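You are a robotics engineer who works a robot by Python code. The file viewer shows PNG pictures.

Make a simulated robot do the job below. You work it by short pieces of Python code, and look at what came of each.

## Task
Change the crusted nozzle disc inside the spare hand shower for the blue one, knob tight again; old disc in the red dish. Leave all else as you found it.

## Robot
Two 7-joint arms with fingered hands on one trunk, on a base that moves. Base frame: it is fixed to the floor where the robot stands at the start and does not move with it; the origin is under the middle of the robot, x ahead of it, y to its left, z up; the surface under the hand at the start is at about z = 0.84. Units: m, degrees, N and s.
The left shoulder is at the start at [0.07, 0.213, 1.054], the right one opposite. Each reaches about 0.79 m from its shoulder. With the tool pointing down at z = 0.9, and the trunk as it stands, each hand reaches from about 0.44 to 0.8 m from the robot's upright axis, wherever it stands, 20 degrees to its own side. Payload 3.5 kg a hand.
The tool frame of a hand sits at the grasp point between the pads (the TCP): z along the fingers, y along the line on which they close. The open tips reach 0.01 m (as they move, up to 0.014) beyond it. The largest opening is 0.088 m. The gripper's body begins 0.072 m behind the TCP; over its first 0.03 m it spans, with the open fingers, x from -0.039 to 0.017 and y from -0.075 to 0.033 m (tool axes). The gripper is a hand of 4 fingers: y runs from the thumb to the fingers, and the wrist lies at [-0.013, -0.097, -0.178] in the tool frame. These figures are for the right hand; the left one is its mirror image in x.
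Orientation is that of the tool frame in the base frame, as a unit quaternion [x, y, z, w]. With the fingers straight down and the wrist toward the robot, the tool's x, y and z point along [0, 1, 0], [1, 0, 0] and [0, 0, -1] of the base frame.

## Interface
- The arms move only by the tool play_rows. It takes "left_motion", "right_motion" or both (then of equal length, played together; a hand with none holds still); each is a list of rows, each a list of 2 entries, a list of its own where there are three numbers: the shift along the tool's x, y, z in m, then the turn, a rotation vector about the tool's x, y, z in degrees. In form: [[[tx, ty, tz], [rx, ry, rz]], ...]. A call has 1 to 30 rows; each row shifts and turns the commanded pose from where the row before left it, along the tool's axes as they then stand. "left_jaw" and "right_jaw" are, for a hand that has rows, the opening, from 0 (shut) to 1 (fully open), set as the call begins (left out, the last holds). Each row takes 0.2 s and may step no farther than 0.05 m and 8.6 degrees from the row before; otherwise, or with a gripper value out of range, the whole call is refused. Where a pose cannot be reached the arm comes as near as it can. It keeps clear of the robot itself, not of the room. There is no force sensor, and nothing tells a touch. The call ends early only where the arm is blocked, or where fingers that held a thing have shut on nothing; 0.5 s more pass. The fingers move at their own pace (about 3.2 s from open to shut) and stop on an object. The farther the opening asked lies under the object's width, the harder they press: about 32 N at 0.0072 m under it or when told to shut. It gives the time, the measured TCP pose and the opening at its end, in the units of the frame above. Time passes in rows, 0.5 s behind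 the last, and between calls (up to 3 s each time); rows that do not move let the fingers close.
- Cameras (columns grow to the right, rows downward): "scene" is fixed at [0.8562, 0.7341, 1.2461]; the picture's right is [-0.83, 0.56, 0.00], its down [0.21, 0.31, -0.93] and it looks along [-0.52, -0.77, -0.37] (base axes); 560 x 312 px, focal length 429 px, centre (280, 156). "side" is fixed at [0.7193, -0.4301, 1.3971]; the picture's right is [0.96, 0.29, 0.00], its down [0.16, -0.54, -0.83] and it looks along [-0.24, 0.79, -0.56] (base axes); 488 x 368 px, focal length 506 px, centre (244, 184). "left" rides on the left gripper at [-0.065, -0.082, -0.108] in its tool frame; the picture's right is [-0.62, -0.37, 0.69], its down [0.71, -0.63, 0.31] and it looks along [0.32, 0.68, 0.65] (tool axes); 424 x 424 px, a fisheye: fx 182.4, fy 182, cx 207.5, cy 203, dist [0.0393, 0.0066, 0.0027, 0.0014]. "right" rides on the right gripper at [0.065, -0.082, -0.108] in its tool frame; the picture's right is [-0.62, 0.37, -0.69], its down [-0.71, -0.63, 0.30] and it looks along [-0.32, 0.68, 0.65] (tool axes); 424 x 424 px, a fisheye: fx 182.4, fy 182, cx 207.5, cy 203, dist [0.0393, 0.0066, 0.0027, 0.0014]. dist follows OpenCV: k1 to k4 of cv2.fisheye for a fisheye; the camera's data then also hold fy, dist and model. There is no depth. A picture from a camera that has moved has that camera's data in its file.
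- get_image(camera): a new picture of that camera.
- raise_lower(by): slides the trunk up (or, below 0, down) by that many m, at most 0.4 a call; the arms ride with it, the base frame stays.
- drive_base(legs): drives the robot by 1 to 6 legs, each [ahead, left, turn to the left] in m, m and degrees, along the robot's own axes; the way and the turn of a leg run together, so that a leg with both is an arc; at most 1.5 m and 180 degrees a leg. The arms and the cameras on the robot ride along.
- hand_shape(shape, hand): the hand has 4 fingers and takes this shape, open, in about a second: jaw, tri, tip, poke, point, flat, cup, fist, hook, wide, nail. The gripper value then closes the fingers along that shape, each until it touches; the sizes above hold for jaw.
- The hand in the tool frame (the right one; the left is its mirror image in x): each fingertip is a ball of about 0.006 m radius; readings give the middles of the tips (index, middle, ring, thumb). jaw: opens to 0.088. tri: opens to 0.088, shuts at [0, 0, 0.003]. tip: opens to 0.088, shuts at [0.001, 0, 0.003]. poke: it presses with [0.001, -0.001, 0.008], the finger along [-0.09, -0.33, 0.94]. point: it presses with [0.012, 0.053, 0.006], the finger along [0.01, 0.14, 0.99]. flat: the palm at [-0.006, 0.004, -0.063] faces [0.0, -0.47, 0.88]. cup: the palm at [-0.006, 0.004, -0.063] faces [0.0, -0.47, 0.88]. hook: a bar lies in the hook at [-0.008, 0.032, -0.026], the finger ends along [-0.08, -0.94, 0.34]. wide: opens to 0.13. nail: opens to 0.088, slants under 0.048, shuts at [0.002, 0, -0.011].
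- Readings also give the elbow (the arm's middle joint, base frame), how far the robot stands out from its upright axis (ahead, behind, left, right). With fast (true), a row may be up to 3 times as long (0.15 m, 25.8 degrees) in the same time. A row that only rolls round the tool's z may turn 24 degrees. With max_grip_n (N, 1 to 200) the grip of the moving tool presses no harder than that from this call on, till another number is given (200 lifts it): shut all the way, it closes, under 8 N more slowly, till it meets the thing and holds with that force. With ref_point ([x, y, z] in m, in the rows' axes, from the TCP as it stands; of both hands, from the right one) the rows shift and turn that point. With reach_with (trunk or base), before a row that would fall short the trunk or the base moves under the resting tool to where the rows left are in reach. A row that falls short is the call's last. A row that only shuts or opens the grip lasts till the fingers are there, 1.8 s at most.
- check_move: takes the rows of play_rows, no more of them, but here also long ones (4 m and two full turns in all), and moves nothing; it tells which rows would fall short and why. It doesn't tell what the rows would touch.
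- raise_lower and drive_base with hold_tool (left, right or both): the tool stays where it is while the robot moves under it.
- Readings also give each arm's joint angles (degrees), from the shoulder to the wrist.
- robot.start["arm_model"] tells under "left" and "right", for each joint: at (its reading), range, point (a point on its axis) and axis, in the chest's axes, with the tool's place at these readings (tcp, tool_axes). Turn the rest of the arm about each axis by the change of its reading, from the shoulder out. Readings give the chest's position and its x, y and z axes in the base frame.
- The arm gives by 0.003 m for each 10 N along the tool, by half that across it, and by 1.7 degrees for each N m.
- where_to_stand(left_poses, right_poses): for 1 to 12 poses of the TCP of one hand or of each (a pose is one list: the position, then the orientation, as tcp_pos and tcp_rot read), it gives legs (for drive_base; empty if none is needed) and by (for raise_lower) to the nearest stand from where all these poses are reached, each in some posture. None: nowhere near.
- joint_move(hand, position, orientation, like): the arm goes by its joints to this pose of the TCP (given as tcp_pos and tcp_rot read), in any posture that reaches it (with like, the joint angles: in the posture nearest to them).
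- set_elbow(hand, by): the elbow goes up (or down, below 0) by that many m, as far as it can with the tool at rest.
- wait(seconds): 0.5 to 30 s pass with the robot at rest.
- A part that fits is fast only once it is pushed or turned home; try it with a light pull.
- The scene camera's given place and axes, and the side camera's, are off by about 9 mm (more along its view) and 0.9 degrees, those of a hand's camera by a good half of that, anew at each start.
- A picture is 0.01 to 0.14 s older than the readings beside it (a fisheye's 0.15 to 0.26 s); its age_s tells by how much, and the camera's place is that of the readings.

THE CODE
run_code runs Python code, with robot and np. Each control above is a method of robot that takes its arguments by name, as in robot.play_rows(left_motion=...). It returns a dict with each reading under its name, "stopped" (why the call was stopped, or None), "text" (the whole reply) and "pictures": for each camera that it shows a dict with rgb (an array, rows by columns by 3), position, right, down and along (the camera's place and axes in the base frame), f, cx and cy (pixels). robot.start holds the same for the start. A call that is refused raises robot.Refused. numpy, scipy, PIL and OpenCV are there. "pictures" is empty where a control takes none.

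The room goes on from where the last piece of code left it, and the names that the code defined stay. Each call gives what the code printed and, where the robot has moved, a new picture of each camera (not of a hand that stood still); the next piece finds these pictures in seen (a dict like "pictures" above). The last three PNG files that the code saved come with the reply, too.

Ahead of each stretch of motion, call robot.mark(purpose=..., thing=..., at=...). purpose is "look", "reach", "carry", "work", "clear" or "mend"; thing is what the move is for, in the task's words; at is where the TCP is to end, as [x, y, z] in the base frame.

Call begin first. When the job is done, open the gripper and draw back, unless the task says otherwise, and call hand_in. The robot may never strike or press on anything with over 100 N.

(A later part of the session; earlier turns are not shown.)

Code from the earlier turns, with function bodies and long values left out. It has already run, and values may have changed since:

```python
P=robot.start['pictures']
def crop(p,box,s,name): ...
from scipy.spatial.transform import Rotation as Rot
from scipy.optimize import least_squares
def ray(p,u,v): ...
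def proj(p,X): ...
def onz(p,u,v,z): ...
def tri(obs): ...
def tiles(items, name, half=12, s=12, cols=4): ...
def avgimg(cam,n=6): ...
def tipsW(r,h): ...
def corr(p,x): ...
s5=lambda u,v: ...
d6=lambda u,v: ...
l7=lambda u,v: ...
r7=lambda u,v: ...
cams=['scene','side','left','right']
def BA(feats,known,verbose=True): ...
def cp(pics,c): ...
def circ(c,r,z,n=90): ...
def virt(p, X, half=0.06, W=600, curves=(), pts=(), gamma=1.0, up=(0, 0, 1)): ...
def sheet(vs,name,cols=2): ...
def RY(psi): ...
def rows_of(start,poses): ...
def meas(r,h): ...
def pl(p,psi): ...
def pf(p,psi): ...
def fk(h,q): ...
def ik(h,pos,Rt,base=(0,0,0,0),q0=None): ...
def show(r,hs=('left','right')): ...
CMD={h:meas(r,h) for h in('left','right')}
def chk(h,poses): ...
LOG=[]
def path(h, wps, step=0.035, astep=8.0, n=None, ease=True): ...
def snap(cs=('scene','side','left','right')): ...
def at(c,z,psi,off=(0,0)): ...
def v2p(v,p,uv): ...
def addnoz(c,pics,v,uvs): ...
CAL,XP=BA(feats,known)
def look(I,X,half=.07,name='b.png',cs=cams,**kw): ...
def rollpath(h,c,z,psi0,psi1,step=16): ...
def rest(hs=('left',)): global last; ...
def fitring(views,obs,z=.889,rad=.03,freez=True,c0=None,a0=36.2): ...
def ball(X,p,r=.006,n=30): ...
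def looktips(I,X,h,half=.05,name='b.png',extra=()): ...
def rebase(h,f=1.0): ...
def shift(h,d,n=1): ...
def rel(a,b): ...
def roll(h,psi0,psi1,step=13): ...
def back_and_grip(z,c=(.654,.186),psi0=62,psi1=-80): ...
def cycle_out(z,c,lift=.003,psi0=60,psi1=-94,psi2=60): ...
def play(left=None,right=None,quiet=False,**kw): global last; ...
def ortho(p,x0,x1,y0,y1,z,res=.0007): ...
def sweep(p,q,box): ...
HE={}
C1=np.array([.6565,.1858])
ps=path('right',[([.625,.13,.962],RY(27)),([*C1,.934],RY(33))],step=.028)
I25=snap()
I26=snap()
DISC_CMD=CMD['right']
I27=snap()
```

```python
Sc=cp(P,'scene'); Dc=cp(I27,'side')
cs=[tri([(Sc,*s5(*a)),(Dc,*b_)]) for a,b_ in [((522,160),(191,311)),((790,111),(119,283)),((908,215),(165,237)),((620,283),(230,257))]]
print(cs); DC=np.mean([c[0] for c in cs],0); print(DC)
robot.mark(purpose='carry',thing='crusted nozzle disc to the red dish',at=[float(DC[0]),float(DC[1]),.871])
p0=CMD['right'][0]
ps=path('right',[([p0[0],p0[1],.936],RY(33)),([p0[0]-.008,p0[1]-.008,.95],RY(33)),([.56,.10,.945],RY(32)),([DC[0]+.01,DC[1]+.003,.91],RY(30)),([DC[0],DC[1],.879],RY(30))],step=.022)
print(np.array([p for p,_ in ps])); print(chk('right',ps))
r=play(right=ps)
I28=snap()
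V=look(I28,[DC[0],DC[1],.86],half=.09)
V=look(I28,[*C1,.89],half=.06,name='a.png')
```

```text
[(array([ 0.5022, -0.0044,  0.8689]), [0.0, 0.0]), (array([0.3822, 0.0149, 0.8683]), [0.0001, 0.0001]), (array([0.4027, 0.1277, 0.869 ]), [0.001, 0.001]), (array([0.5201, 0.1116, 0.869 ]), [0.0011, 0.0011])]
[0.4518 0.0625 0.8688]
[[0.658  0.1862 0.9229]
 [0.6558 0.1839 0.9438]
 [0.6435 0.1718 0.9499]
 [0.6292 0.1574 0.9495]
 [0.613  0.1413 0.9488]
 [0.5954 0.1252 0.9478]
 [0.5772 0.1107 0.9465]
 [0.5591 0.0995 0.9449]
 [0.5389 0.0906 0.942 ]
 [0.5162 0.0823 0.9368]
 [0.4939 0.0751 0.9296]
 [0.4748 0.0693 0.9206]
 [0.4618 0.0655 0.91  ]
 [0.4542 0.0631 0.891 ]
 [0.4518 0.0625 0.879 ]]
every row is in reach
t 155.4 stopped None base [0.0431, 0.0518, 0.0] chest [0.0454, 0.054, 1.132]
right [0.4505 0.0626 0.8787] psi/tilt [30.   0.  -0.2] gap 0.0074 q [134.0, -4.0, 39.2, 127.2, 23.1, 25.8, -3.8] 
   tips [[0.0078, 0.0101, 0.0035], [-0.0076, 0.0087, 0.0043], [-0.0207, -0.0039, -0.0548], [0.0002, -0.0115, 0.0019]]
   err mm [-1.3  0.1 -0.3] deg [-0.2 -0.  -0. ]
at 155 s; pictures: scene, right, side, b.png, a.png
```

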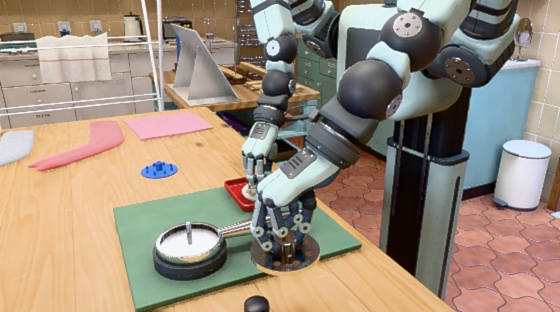

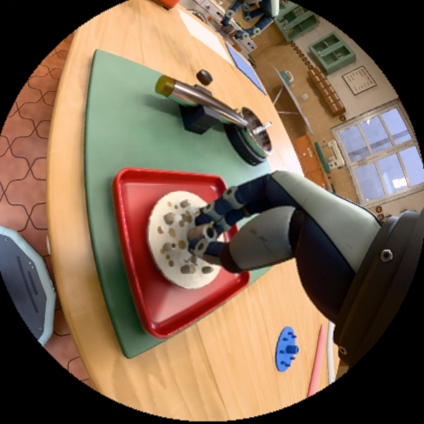

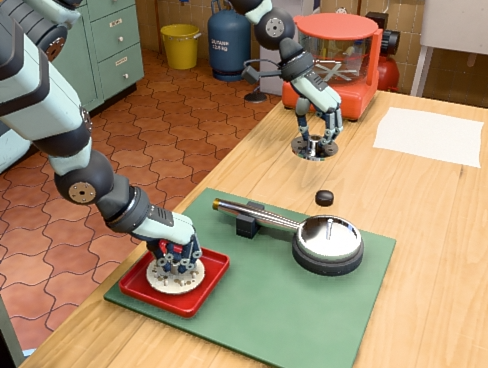

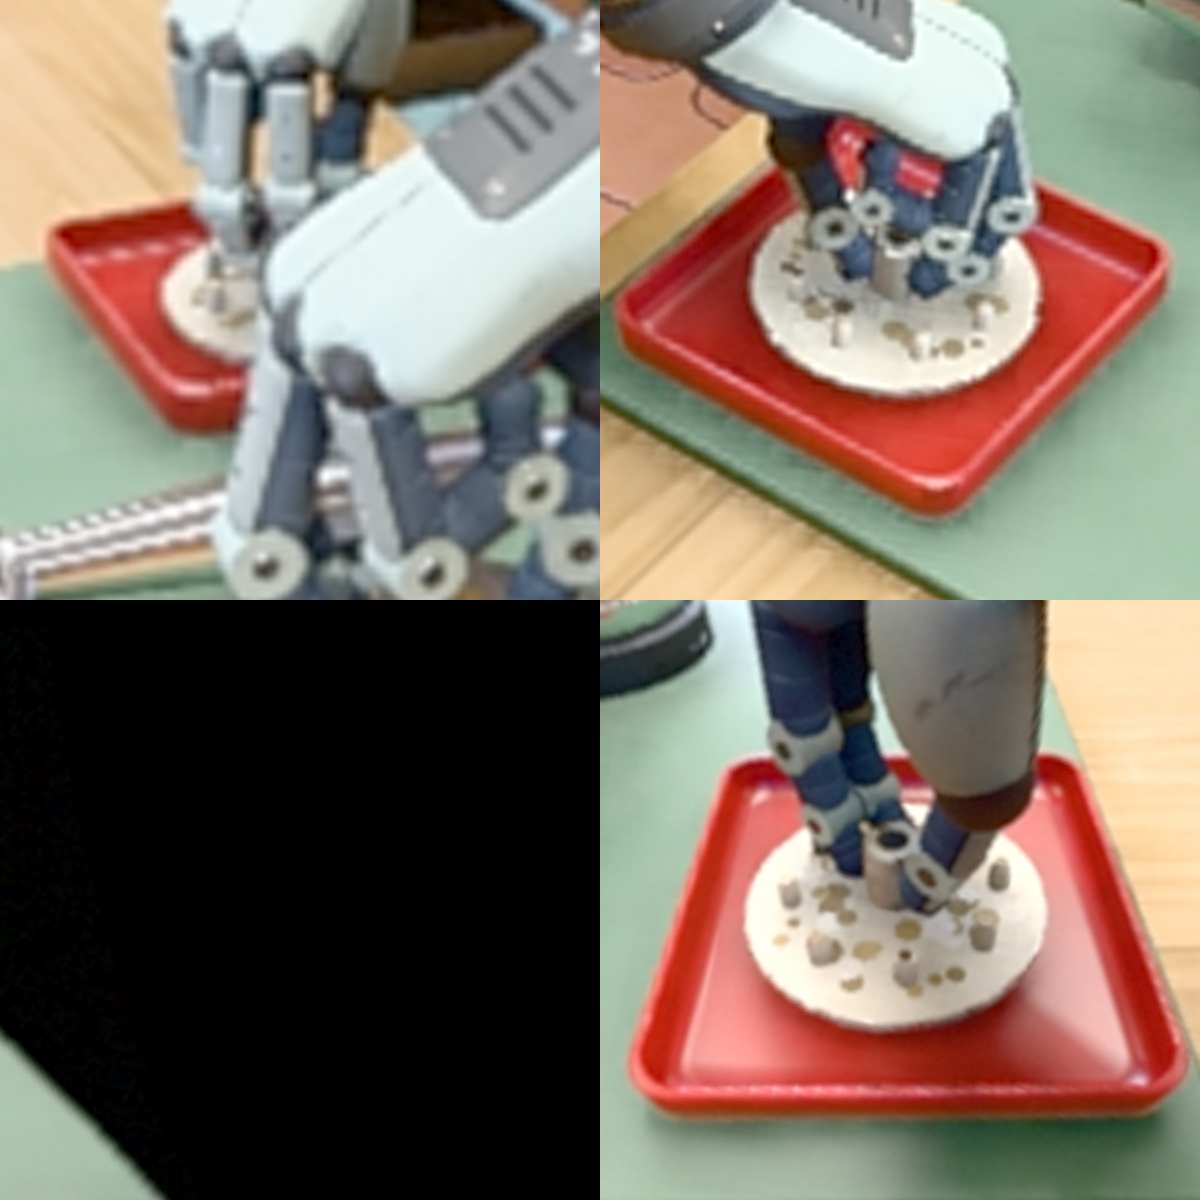

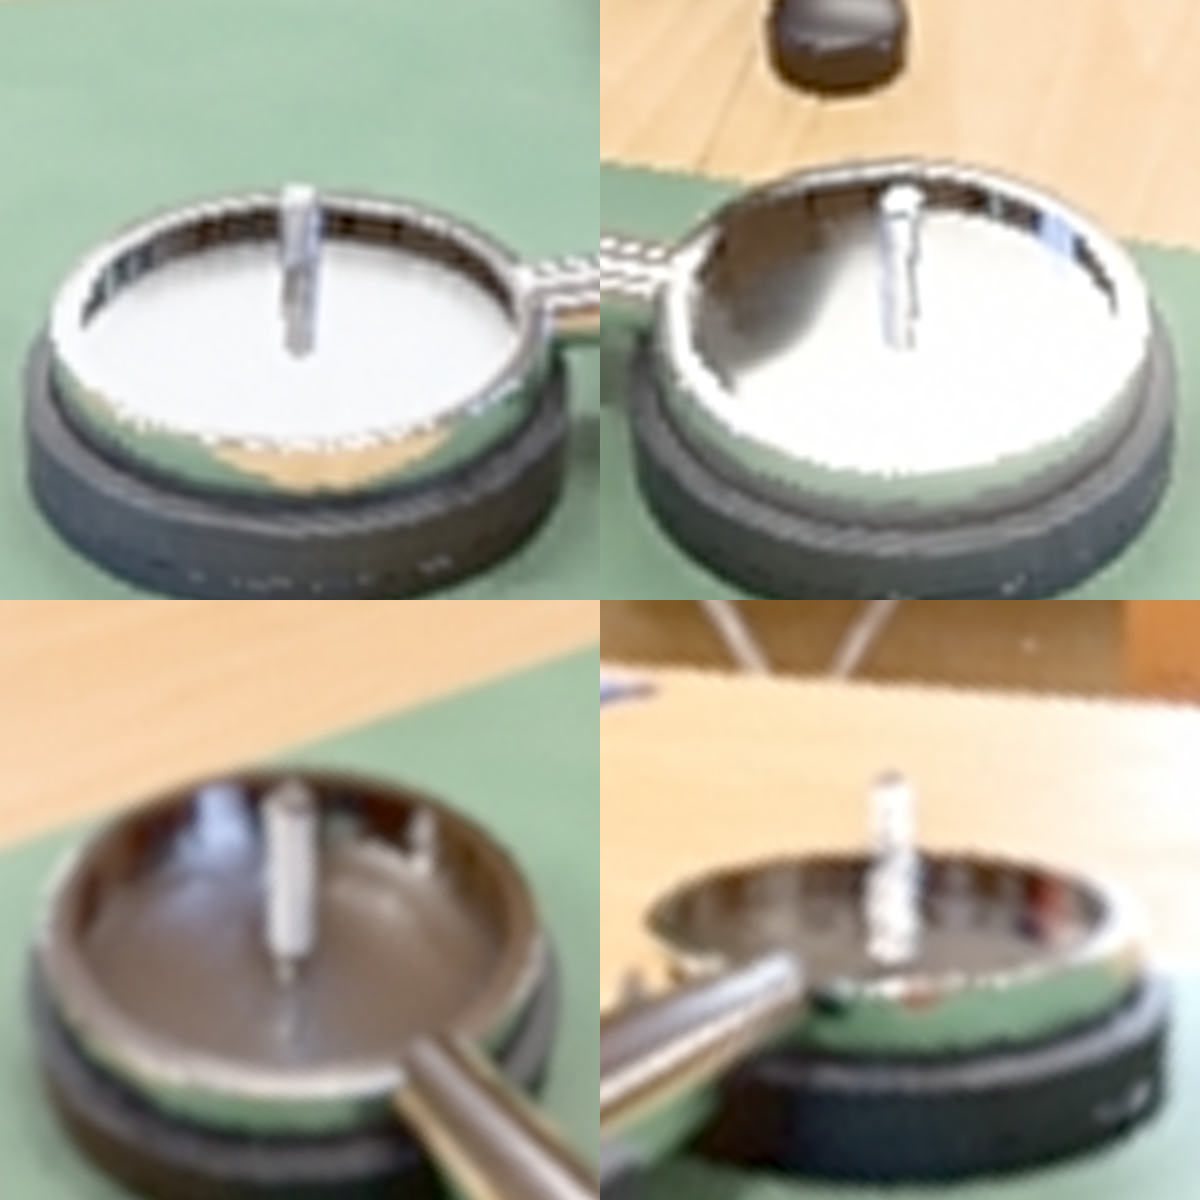

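```python
r=play(right=shift('right',[0,0,-.0085],3))
robot.mark(purpose='clear',thing='crusted nozzle disc',at=[float(DC[0]),float(DC[1]),.90])
r=play(right=[CMD['right']],right_jaw=.33)
I29=snap()
B0=np.array([.576,-.198,.844])
V=[virt(cp(I29,'scene'),B0,.055),virt(cp(I29,'right'),B0,.055),virt(cp(P,'right'),B0,.055),virt(cp(I29,'side'),[DC[0],DC[1],.86],.09)]; sheet(V,'a.png')
```

```text
t 156.4 stopped None base [0.0431, 0.0518, 0.0] chest [0.0446, 0.055, 1.1327]
right [0.4506 0.0622 0.8726] psi/tilt [29.9 -0.2 -0.3] gap 0.0069 q [132.7, -4.4, 38.6, 126.4, 22.8, 26.6, -4.3] 
   tips [[0.0063, 0.009, 0.0027], [-0.0082, 0.0094, 0.0031], [-0.0214, -0.0034, -0.055], [-0.0007, -0.0117, 0.0034]]
   err mm [-1.2 -0.3  2.1] deg [-0.2 -0.3 -0.1]
t 158.0 stopped None base [0.0431, 0.0518, 0.0] chest [0.0458, 0.0528, 1.1325]
right [0.451  0.0609 0.8703] psi/tilt [30.   0.  -0.2] gap 0.0299 q [132.5, -4.5, 38.5, 126.5, 22.7, 26.7, -4.3] 
   tips [[0.0064, 0.0199, 0.0025], [-0.0079, 0.021, 0.0027], [-0.0212, -0.0067, -0.0466], [0.0, -0.0208, 0.0012]]
   err mm [-0.8 -1.6 -0.2] deg [-0.2 -0.  -0. ]
at 158 s; pictures: scene, right, side, a.png
```

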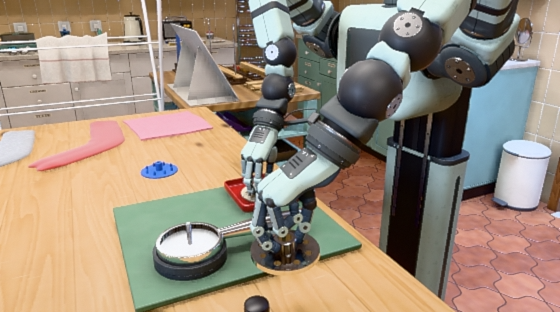

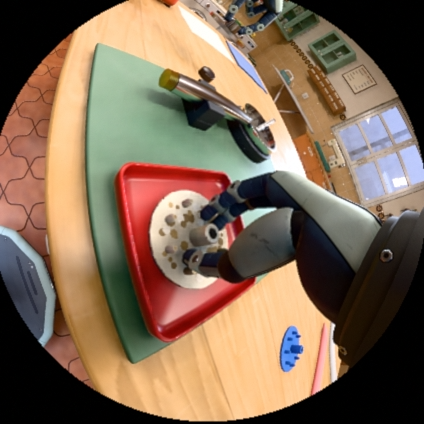

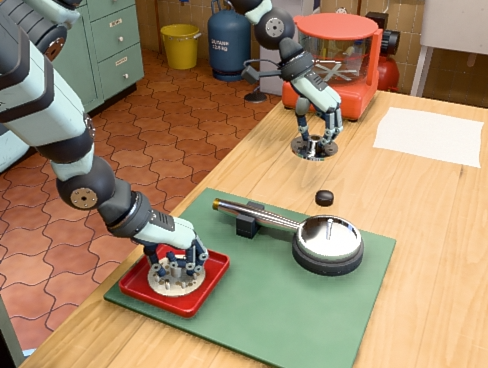

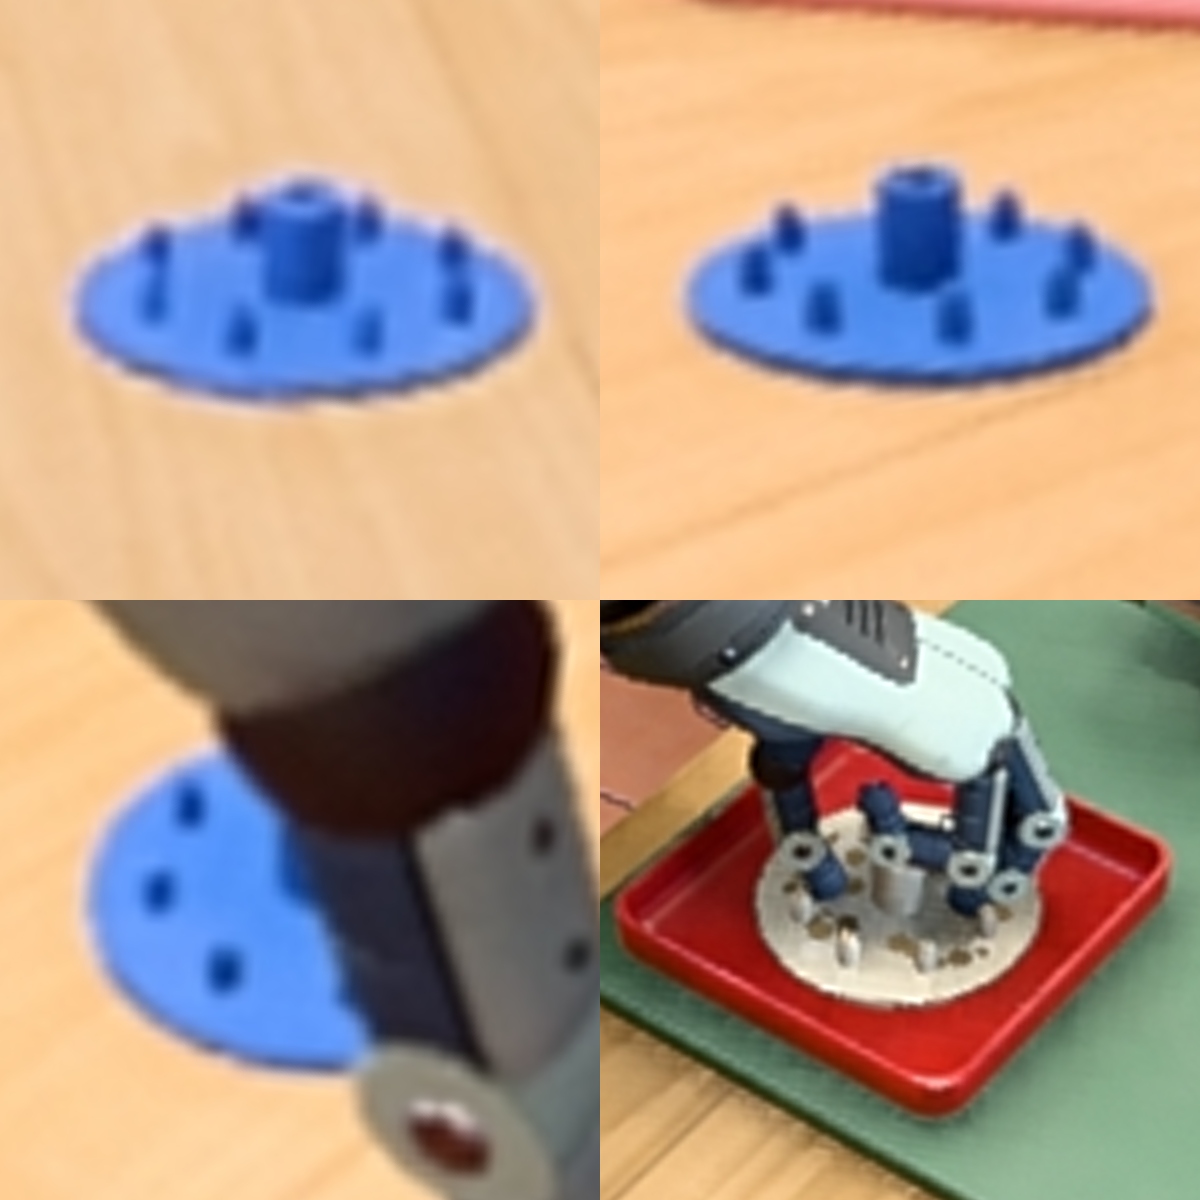

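```python
ob=[[(157,247),(153,298),(242,334),(368,333),(457,298),(453,247),(366,216),(244,216)],[(189,229),(157,272),(223,312),(355,322),(461,294),(479,250),(405,216)],[(188,207),(158,292),(225,371)]]
x,e=fitring(V[:3],ob,z=.848,c0=B0,a0=5); print(x,e)
print(fitring(V[:1],ob[:1],z=.848,c0=B0,a0=5,freez=False),fitring(V[1:2],ob[1:2],z=.848,c0=B0,a0=5,freez=False))
BC=x[:2]; BA0=x[3]
psiB=33-(36.2-BA0); print(psiB)
robot.mark(purpose='reach',thing='blue nozzle disc',at=[float(BC[0]),float(BC[1]),.8575])
p0=CMD['right'][0]
ps=path('right',[([p0[0],p0[1],.895],RY(30)),([p0[0]+.02,p0[1]-.04,.912],RY(25)),([BC[0]-.01,BC[1]+.025,.905],RY(psiB+3)),([BC[0]+.001,BC[1],.885],RY(psiB))],step=.028)
print(len(ps),chk('right',ps))
r=play(right=ps)
I30=snap()
V=looktips(I30,[*BC,.86],'right',half=.06,extra=[circ(BC,.0078,.8605),circ(BC,.042,.8435)])
```

```text
[ 0.5743 -0.2015  0.8494  5.6281] 5.5
(array([ 0.5742, -0.201 ,  0.848 ,  5.822 ]), np.float64(1.6)) (array([ 0.5792, -0.2077,  0.848 ,  5.4766]), np.float64(3.0))
2.428078698082963
13 every row is in reach
t 161.7 stopped None base [0.0431, 0.0518, 0.0] chest [0.046, 0.0538, 1.1316]
right [ 0.5726 -0.2019  0.8849] psi/tilt [2.3 0.1 0.1] gap 0.0306 q [135.6, 28.7, 12.2, 113.0, 15.3, 14.2, -24.5] 
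   tips [[0.007, 0.021, 0.0024], [-0.0079, 0.021, 0.0027], [-0.0212, -0.0067, -0.0466], [0.0, -0.0208, 0.0012]]
   err mm [-2.7 -0.4 -0.1] deg [ 0.1  0.1 -0.2]
at 162 s; pictures: scene, right, side, b.png
```

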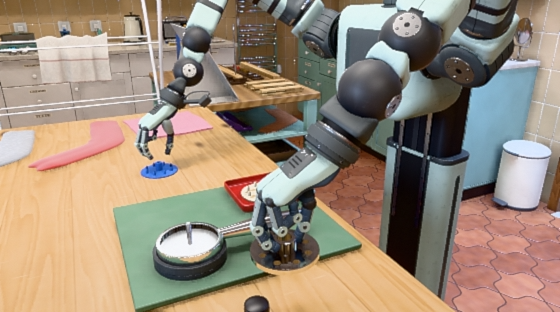

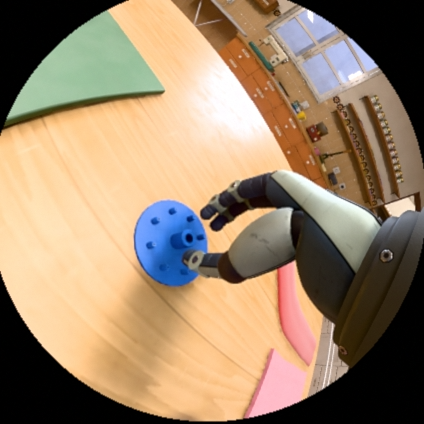

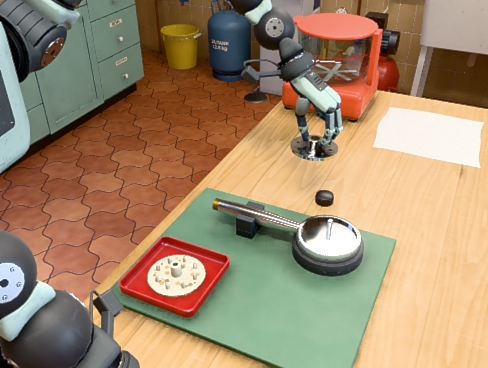

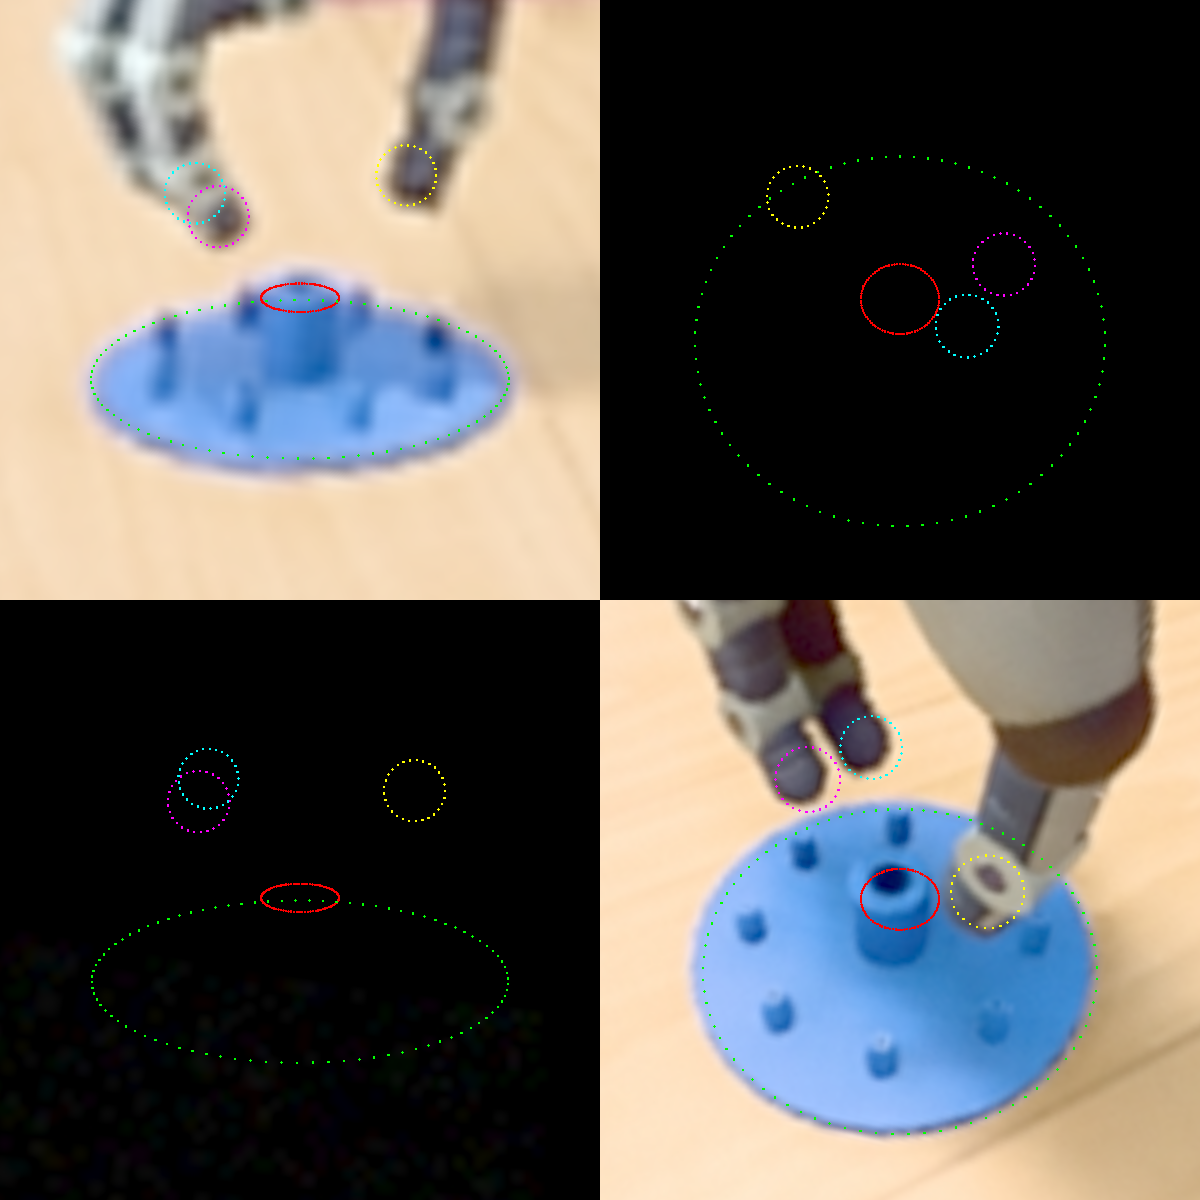

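```python
def hc(I,h,pose):
    q=dict(I[h]); t,Rm=HE[h]; q['position']=pose[0]+pose[1].apply(t); q['right'],q['down'],q['along']=(pose[1]*Rm).as_matrix().T
    return corr(q,CAL[h])
va=virt(hc(I30,'right',CMD['right']),[*BC,.85],.05,gamma=.7,curves=[circ(BC,.0078,.8615),circ(BC,.0425,.8435),circ(BC,.03,.8435)])
pose25=(np.array([*C1,.934]),RY(33))
vb=virt(hc(I25,'right',pose25),[*C1,.888],.05,curves=[circ(C1,.0078,.8995),circ(C1,.0425,.8815),circ(C1,.03,.8815)])
pose27=(DISC_CMD[0]+[0,0,.015],RY(33)); c27=DISC_CMD[0][:2]
vc=virt(hc(I27,'right',pose27),[*c27,.903],.05,curves=[circ(c27,.0078,.9145),circ(c27,.0425,.8965),circ(c27,.03,.8965)])
sheet([va,vb,vc],'a.png')
```

```text
at 162 s; pictures: a.png
```

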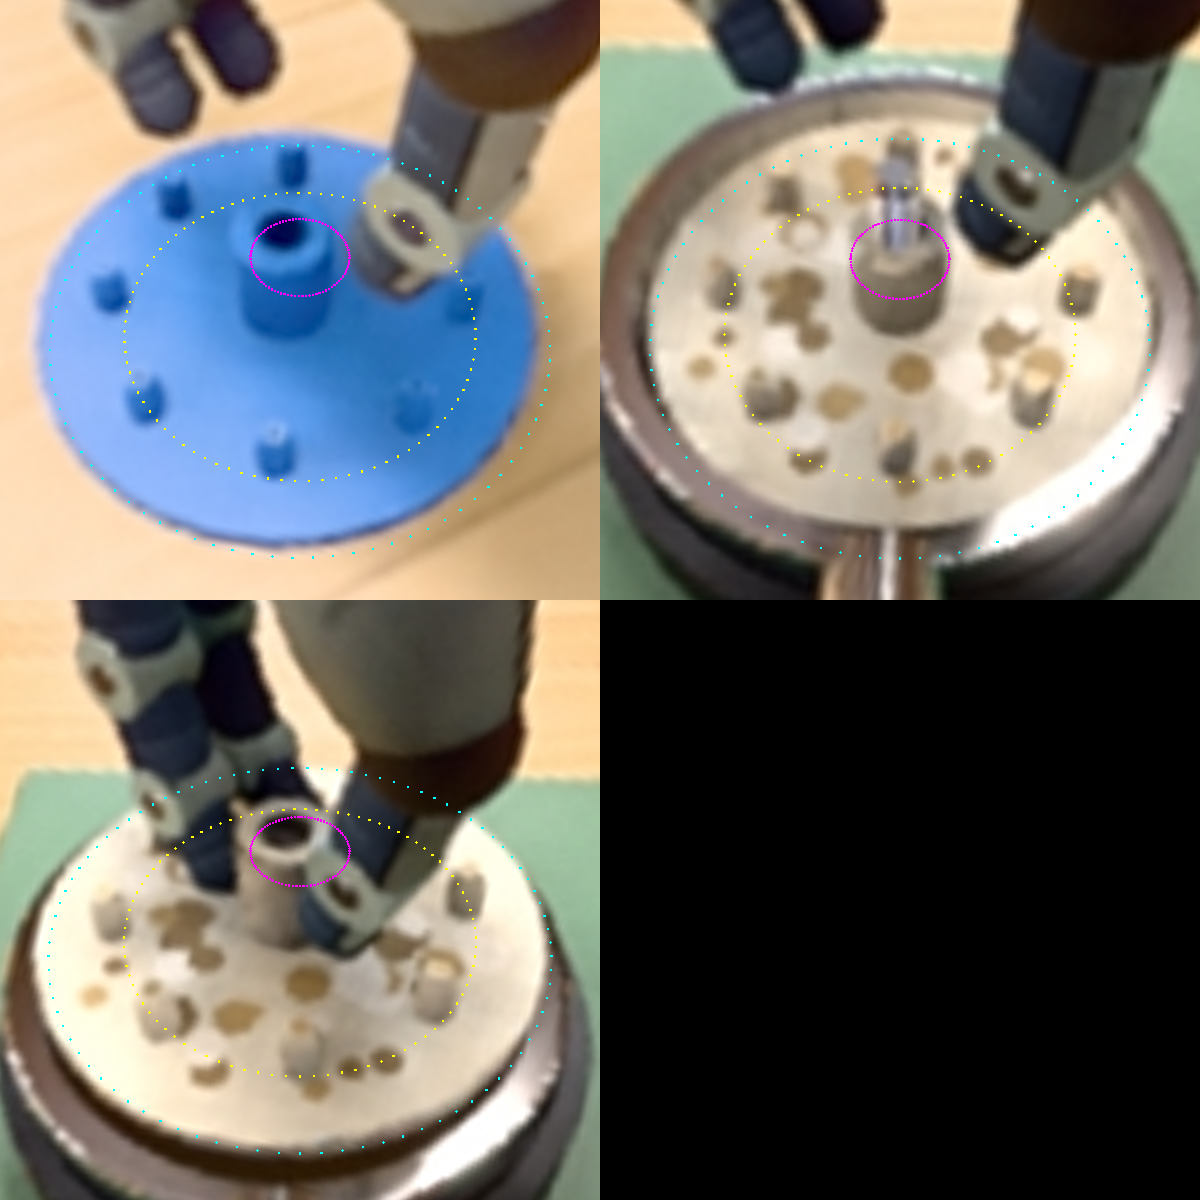

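```python
p0=CMD['right'][0]
r=play(right=path('right',[([p0[0],p0[1]+.0003,.8578],RY(psiB))],n=3))
r=play(right=[CMD['right']],right_jaw=0.0,max_grip_n=10)
I31=snap()
robot.mark(purpose='carry',thing='blue nozzle disc',at=[.657,.186,.897])
def inhand(I,h='right',half=.05):
    p,R=CMD[h]; c=p[:2]
    return virt(hc(I,h,CMD[h]),[*c,p[2]-.008],half,curves=[circ(c,.0078,p[2]+.0033),circ(c,.0425,p[2]-.0147),circ(c,.03,p[2]-.0147)])
sheet([inhand(I31),virt(cp(I31,'scene'),[*BC,.86],.06)],'a.png')
```

```text
t 162.8 stopped None base [0.0431, 0.0518, 0.0] chest [0.046, 0.0537, 1.1316]
right [ 0.5733 -0.2002  0.8592] psi/tilt [ 2.3 -0.1  0.1] gap 0.0306 q [130.7, 28.2, 12.4, 111.6, 13.3, 17.3, -25.1] 
   tips [[0.007, 0.021, 0.0024], [-0.0079, 0.021, 0.0027], [-0.0212, -0.0067, -0.0466], [0.0, -0.0208, 0.0012]]
   err mm [-2.   1.   1.4] deg [ 0.1 -0.1 -0.2]
t 164.9 stopped None base [0.0431, 0.0518, 0.0] chest [0.0461, 0.0537, 1.1316]
right [ 0.5731 -0.2004  0.8591] psi/tilt [ 2.3 -0.1  0.1] gap 0.0098 q [130.7, 28.3, 12.4, 111.6, 13.3, 17.3, -25.2] 
   tips [[0.0066, 0.0067, 0.003], [-0.0073, 0.0093, 0.0029], [-0.0209, -0.0062, -0.0493], [-0.0005, -0.0127, 0.002]]
   err mm [-2.2  0.8  1.3] deg [ 0.1 -0.1 -0.2]
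at 165 s; pictures: scene, right, side, a.png
```

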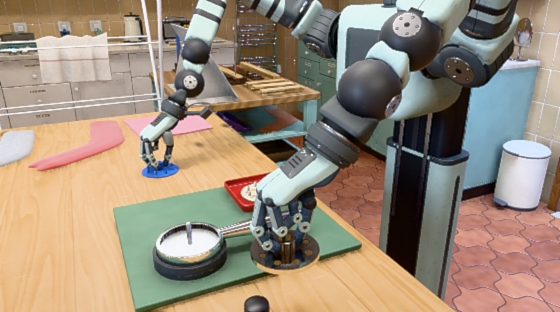

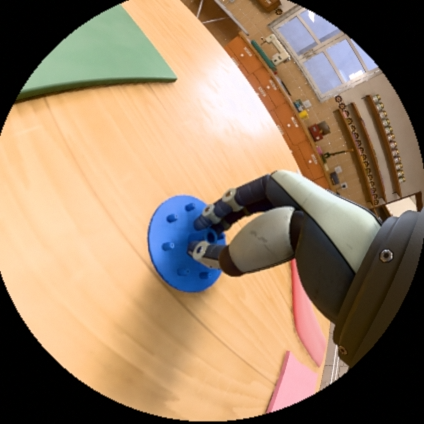

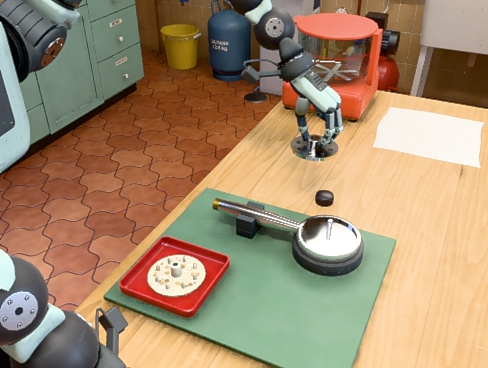

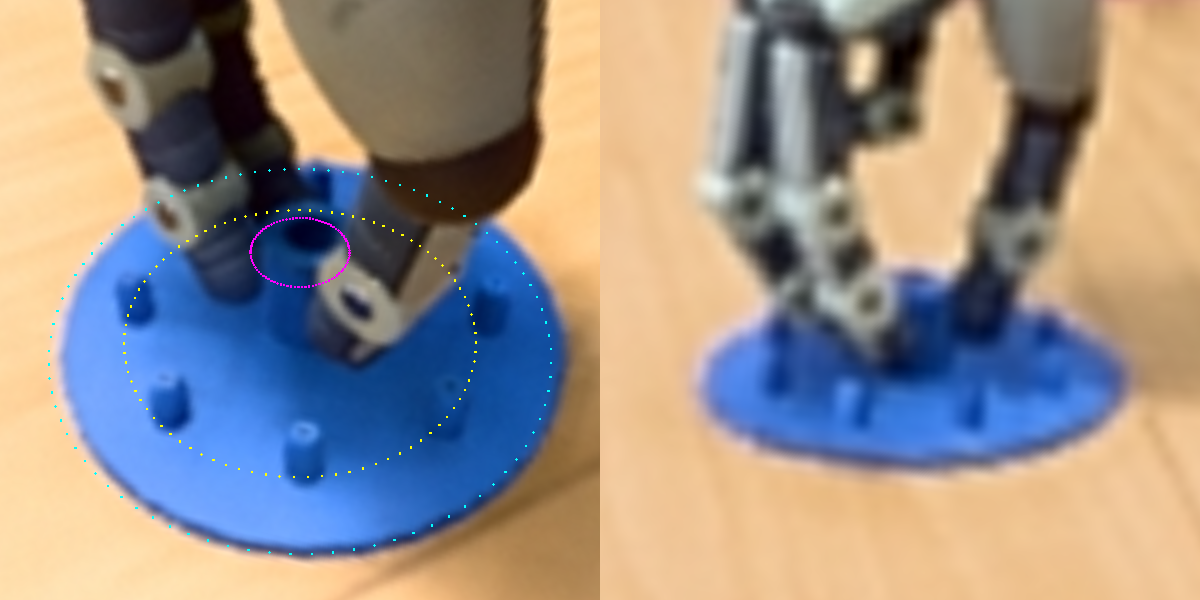

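```python
p0=CMD['right'][0]
ps=path('right',[([p0[0]+.002,p0[1]+.008,.885],RY(psiB+1)),([.61,-.04,.94],RY(16)),([.648,.14,.95],RY(31)),([.658,.188,.940],RY(35))],step=.028)
print(len(ps),chk('right',ps))
r=play(right=ps)
I32=snap()
C2=np.array([.657,.1858])
Vs=[virt(cp(I31,c),[*C2,.90],.055,curves=[circ(C2,.004,.915,20),circ(C2,.004,.88,20),circ(C2,.05,.886)]) for c in('scene','side','left')]
sheet(Vs+[inhand(I32)],'a.png')
V=look(I32,[*C2,.915],half=.06,curves=[circ(C2,.0425,.9255),circ(C2,.004,.915,20)])
```

```text
17 every row is in reach
t 169.5 stopped None base [0.0431, 0.0518, 0.0] chest [0.0457, 0.0546, 1.1318]
right [0.6584 0.1878 0.9414] psi/tilt [35.1  0.   0. ] gap 0.0075 q [116.6, -19.9, 33.7, 55.1, 16.9, -22.0, -21.9] 
   tips [[0.0078, 0.0053, 0.003], [-0.0084, 0.0094, 0.0034], [-0.0215, -0.0046, -0.0553], [-0.0005, -0.0127, 0.002]]
   err mm [ 0.4 -0.2  1.4] deg [0.  0.  0.1]
at 170 s; pictures: scene, right, side, a.png, b.png
```

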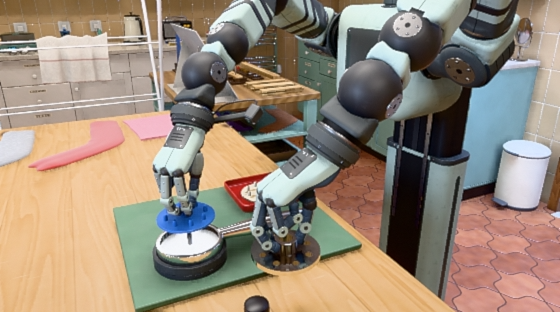

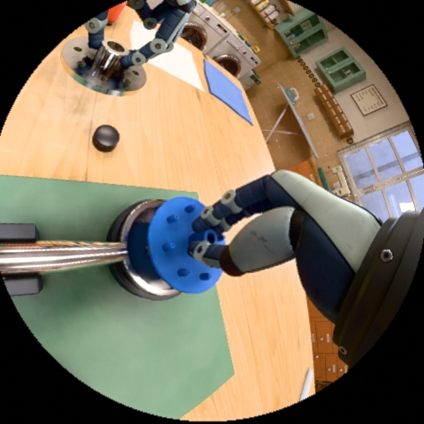

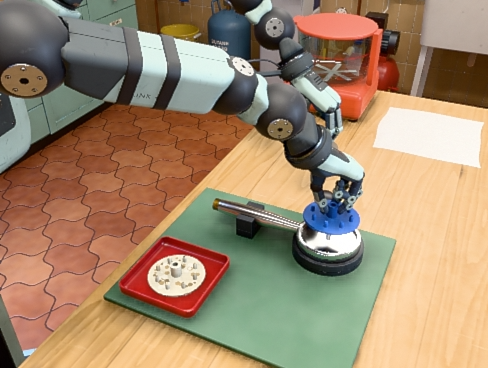

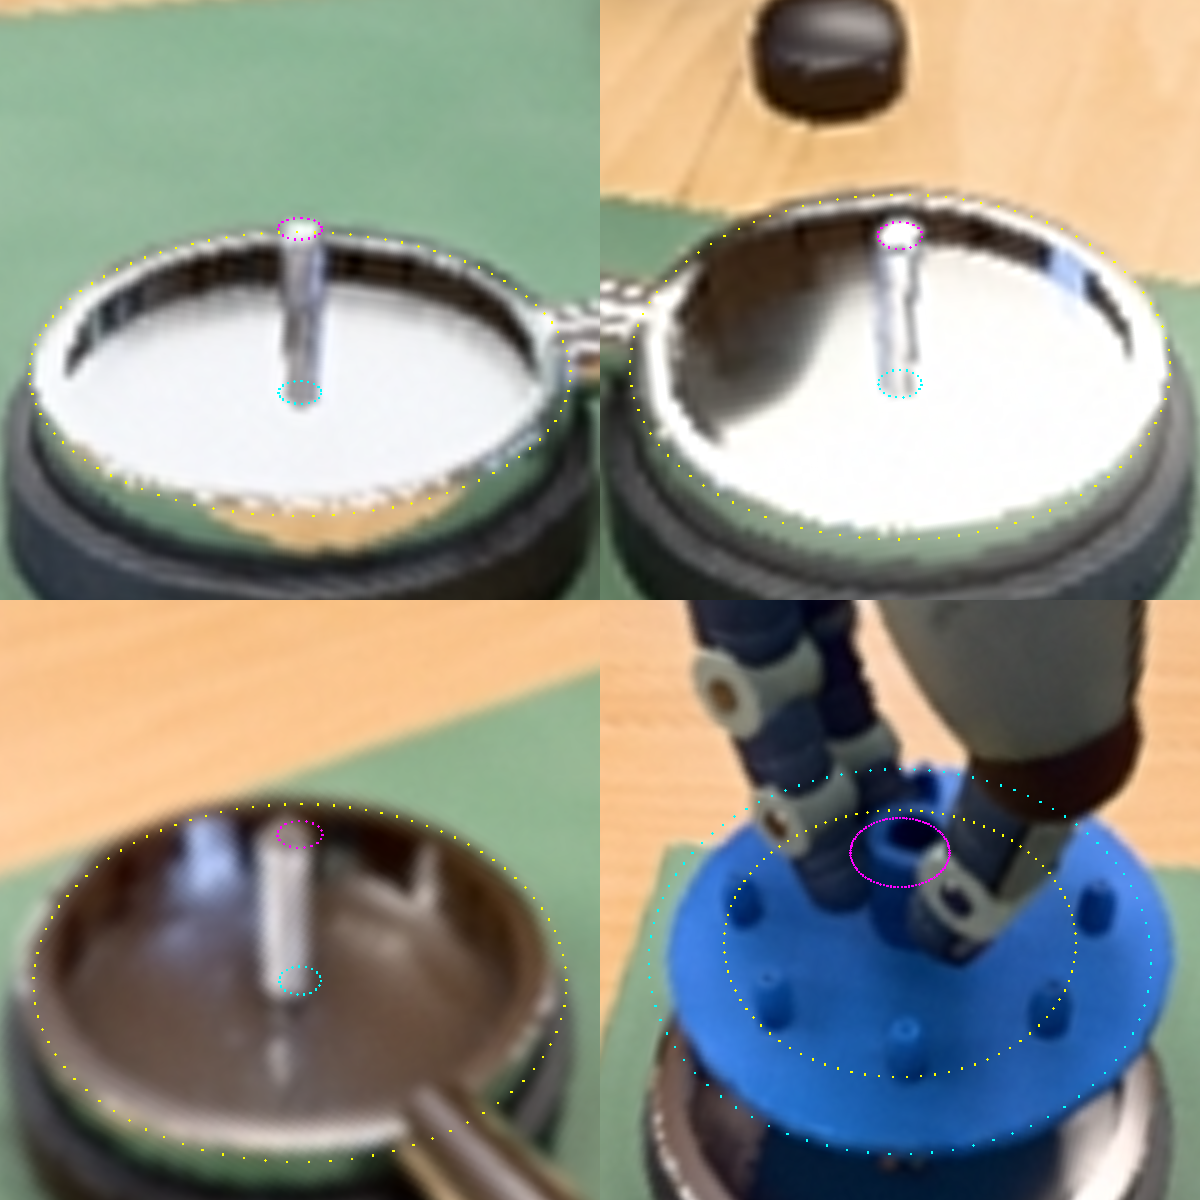

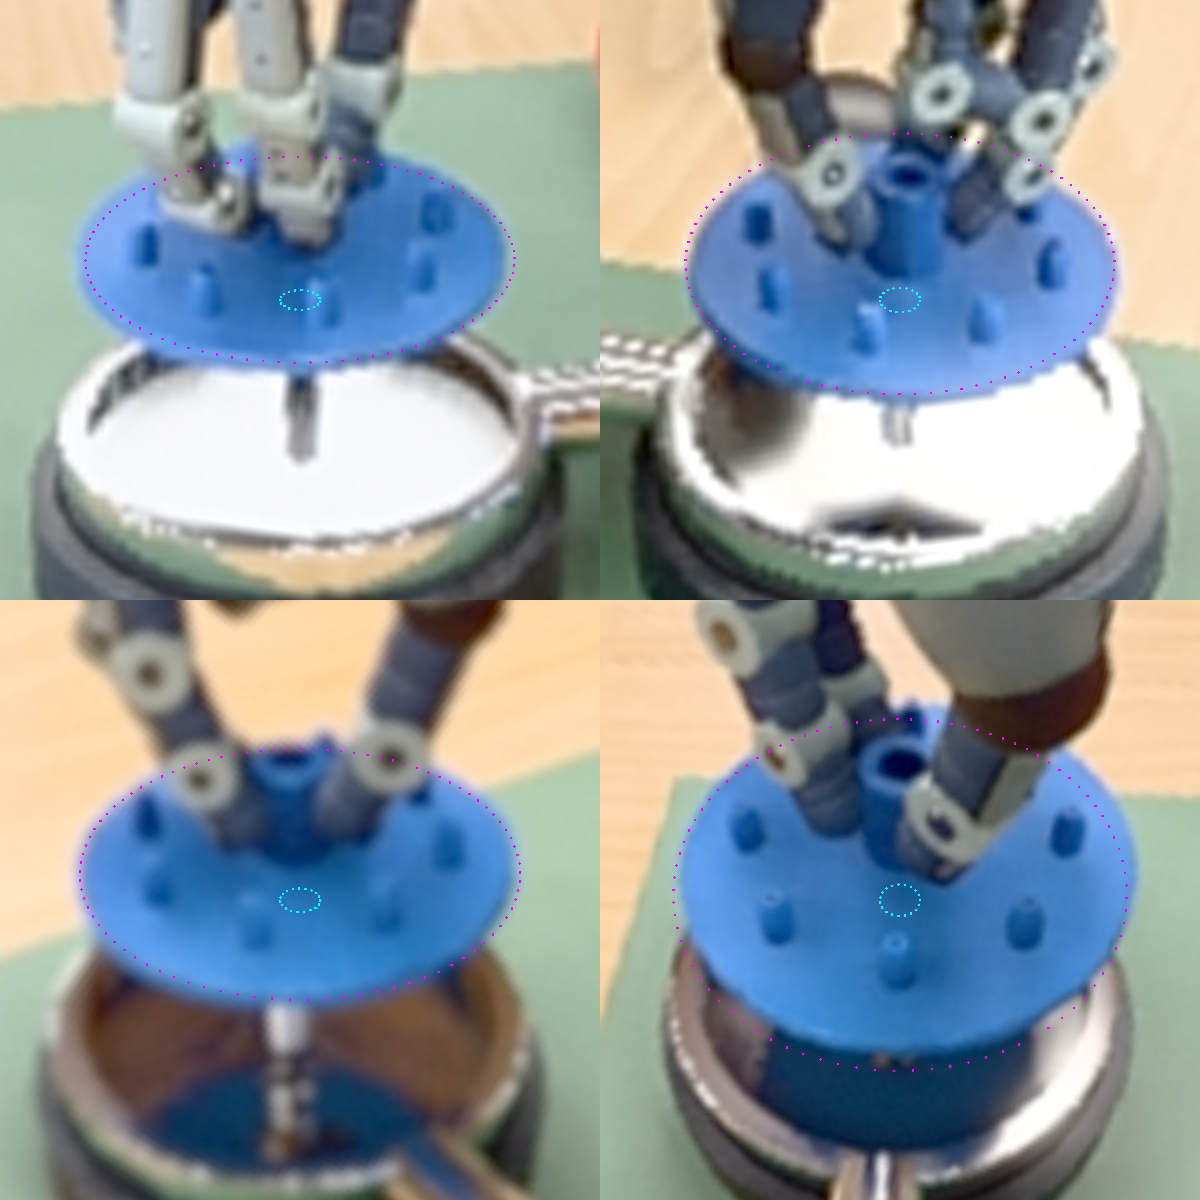

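```python
def fitring2(views,obs,x0,free=()):
    # centre xyz, angle, tilt x/y; views in `free` get a free pixel offset
    def f(x):
        ang=np.radians(x[3]+45*np.arange(8)); Q=np.stack([.03*np.cos(ang),.03*np.sin(ang),np.zeros(8)],1)
        Q=Rot.from_rotvec([x[4],x[5],0],degrees=True).apply(Q)+x[:3]; r=[]
        for i,(v,uvs) in enumerate(zip(views,obs)):
            pr=proj(v,Q)
            if i in free: j=6+2*free.index(i); pr=pr+x[j:j+2]
            for uv in uvs:
                d=pr-uv; r+=list(d[np.argmin(np.linalg.norm(d,axis=1))])
        return np.array(r)
    s=least_squares(f,np.r_[x0,0,0,np.zeros(2*len(free))],x_scale=np.r_[[.001]*3,np.ones(3+2*len(free))]); return s.x,round(float(np.sqrt(np.mean(s.fun**2))),1)
ob=[[(145,246),(205,293),(323,303),(420,270),(436,214)],[(158,222),(171,288),(267,331),(386,320),(451,265)],[(147,220),(157,283),(256,327),(384,307),(449,246)],[(147,228),(177,318),(297,361),(426,323),(467,230)]]
print(fitring2(V,ob,[*C2,.93,36],free=(2,3)))
from scipy.ndimage import map_coordinates
def edgefit(pics,score,x0,rad,angs,dz=0):
    # pics: list of cameras; finds the radial edge and fits centre
    pts=[]
    for p,an in zip(pics,angs):
        sc=score(np.asarray(p['rgb'],float)); L_=[]
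        for a in np.radians(an):
            rr=rad+np.linspace(-.007,.007,57); Q=np.stack([x0[0]+rr*np.cos(a),x0[1]+rr*np.sin(a),np.full(57,x0[2])],1); uv=proj(p,Q)
            g=map_coordinates(sc,[uv[:,1]-.5,uv[:,0]-.5],order=3); m=(g[:6].mean()+g[-6:].mean())/2
            k=np.where((g[:-1]-m)*(g[1:]-m)<0)[0]
            if len(k)==1 and abs(g[:6].mean()-g[-6:].mean())>25:
                k=k[0]; t=(m-g[k])/(g[k+1]-g[k]); L_.append(uv[k]+t*(uv[k+1]-uv[k]))
        pts.append(L_)
    out=[]
    for p,L_ in zip(pics,pts):
        W=np.array([onz(p,*uv,x0[2]) for uv in L_])
        s=least_squares(lambda x:np.hypot(W[:,0]-x[0],W[:,1]-x[1])-x[2],[x0[0],x0[1],rad],loss='soft_l1',f_scale=.0004,x_scale=.001)
        out.append((s.x,len(L_)))
    return out
blue=lambda im:im[...,2]-im[...,0]
for z in(.925,.926,.927): print(z,edgefit([cp(I32,c) for c in cams],blue,[.658,.184,z],.0425,[range(0,360,6)]*4))
```

```text
(array([  0.658 ,   0.1838,   0.9307,  36.9804,  -2.2763,   0.9633,
       -10.6937,   3.1858,  -4.6353, -15.414 ]), 1.4)
0.925 [(array([0.6585, 0.1842, 0.0442]), 51), (array([0.6579, 0.1839, 0.0425]), 56), (array([0.6582, 0.1853, 0.0437]), 54), (array([0.6613, 0.1841, 0.0437]), 52)]
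0.926 [(array([0.6589, 0.1851, 0.0443]), 52), (array([0.658 , 0.1827, 0.0424]), 56), (array([0.6573, 0.186 , 0.0435]), 55), (array([0.6607, 0.1841, 0.0435]), 51)]
0.927 [(array([0.6593, 0.1863, 0.044 ]), 52), (array([0.6581, 0.1817, 0.0424]), 56), (array([0.6565, 0.1868, 0.0432]), 55), (array([0.6601, 0.1842, 0.0433]), 50)]
at 170 s; pictures: none, as the robot has not moved
```

```python
p0=CMD['right'][0]
r=play(right=path('right',[(p0+[-.0014,.0026,-.0055],RY(34.4))],n=2))
I33=snap()
V=look(I33,[*C2,.915],half=.06,curves=[circ((.6566,.186),.0425,.9195),circ((.6566,.186),.05,.886)])
for z in(.9185,.9195,.9205): print(z,edgefit([cp(I33,c) for c in cams],blue,[.6566,.186,z],.0425,[range(0,360,6)]*4))
```

```text
t 170.3 stopped None base [0.0431, 0.0518, 0.0] chest [0.0458, 0.0548, 1.1318]
right [0.6558 0.1903 0.9342] psi/tilt [34.6 -0.2 -0. ] gap 0.0075 q [116.0, -20.5, 33.6, 55.2, 17.3, -21.1, -21.3] 
   tips [[0.0078, 0.0053, 0.003], [-0.0084, 0.0094, 0.0034], [-0.0215, -0.0046, -0.0553], [-0.0005, -0.0127, 0.002]]
   err mm [-0.8 -0.3 -0.3] deg [ 0.  -0.2  0.2]
0.9185 [(array([0.6563, 0.187 , 0.0441]), 52), (array([0.6555, 0.186 , 0.0425]), 56), (array([0.6567, 0.1879, 0.0439]), 54), (array([0.6573, 0.1872, 0.0436]), 50)]
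0.9195 [(array([0.6567, 0.1882, 0.0439]), 53), (array([0.6556, 0.1847, 0.0424]), 57), (array([0.656 , 0.1886, 0.0438]), 55), (array([0.6565, 0.1873, 0.0433]), 49)]
0.9205 [(array([0.657 , 0.1891, 0.0438]), 53), (array([0.6557, 0.1837, 0.0424]), 57), (array([0.6552, 0.1892, 0.0436]), 55), (array([0.6556, 0.1874, 0.0429]), 49)]
at 170 s; pictures: scene, right, side, b.png
```

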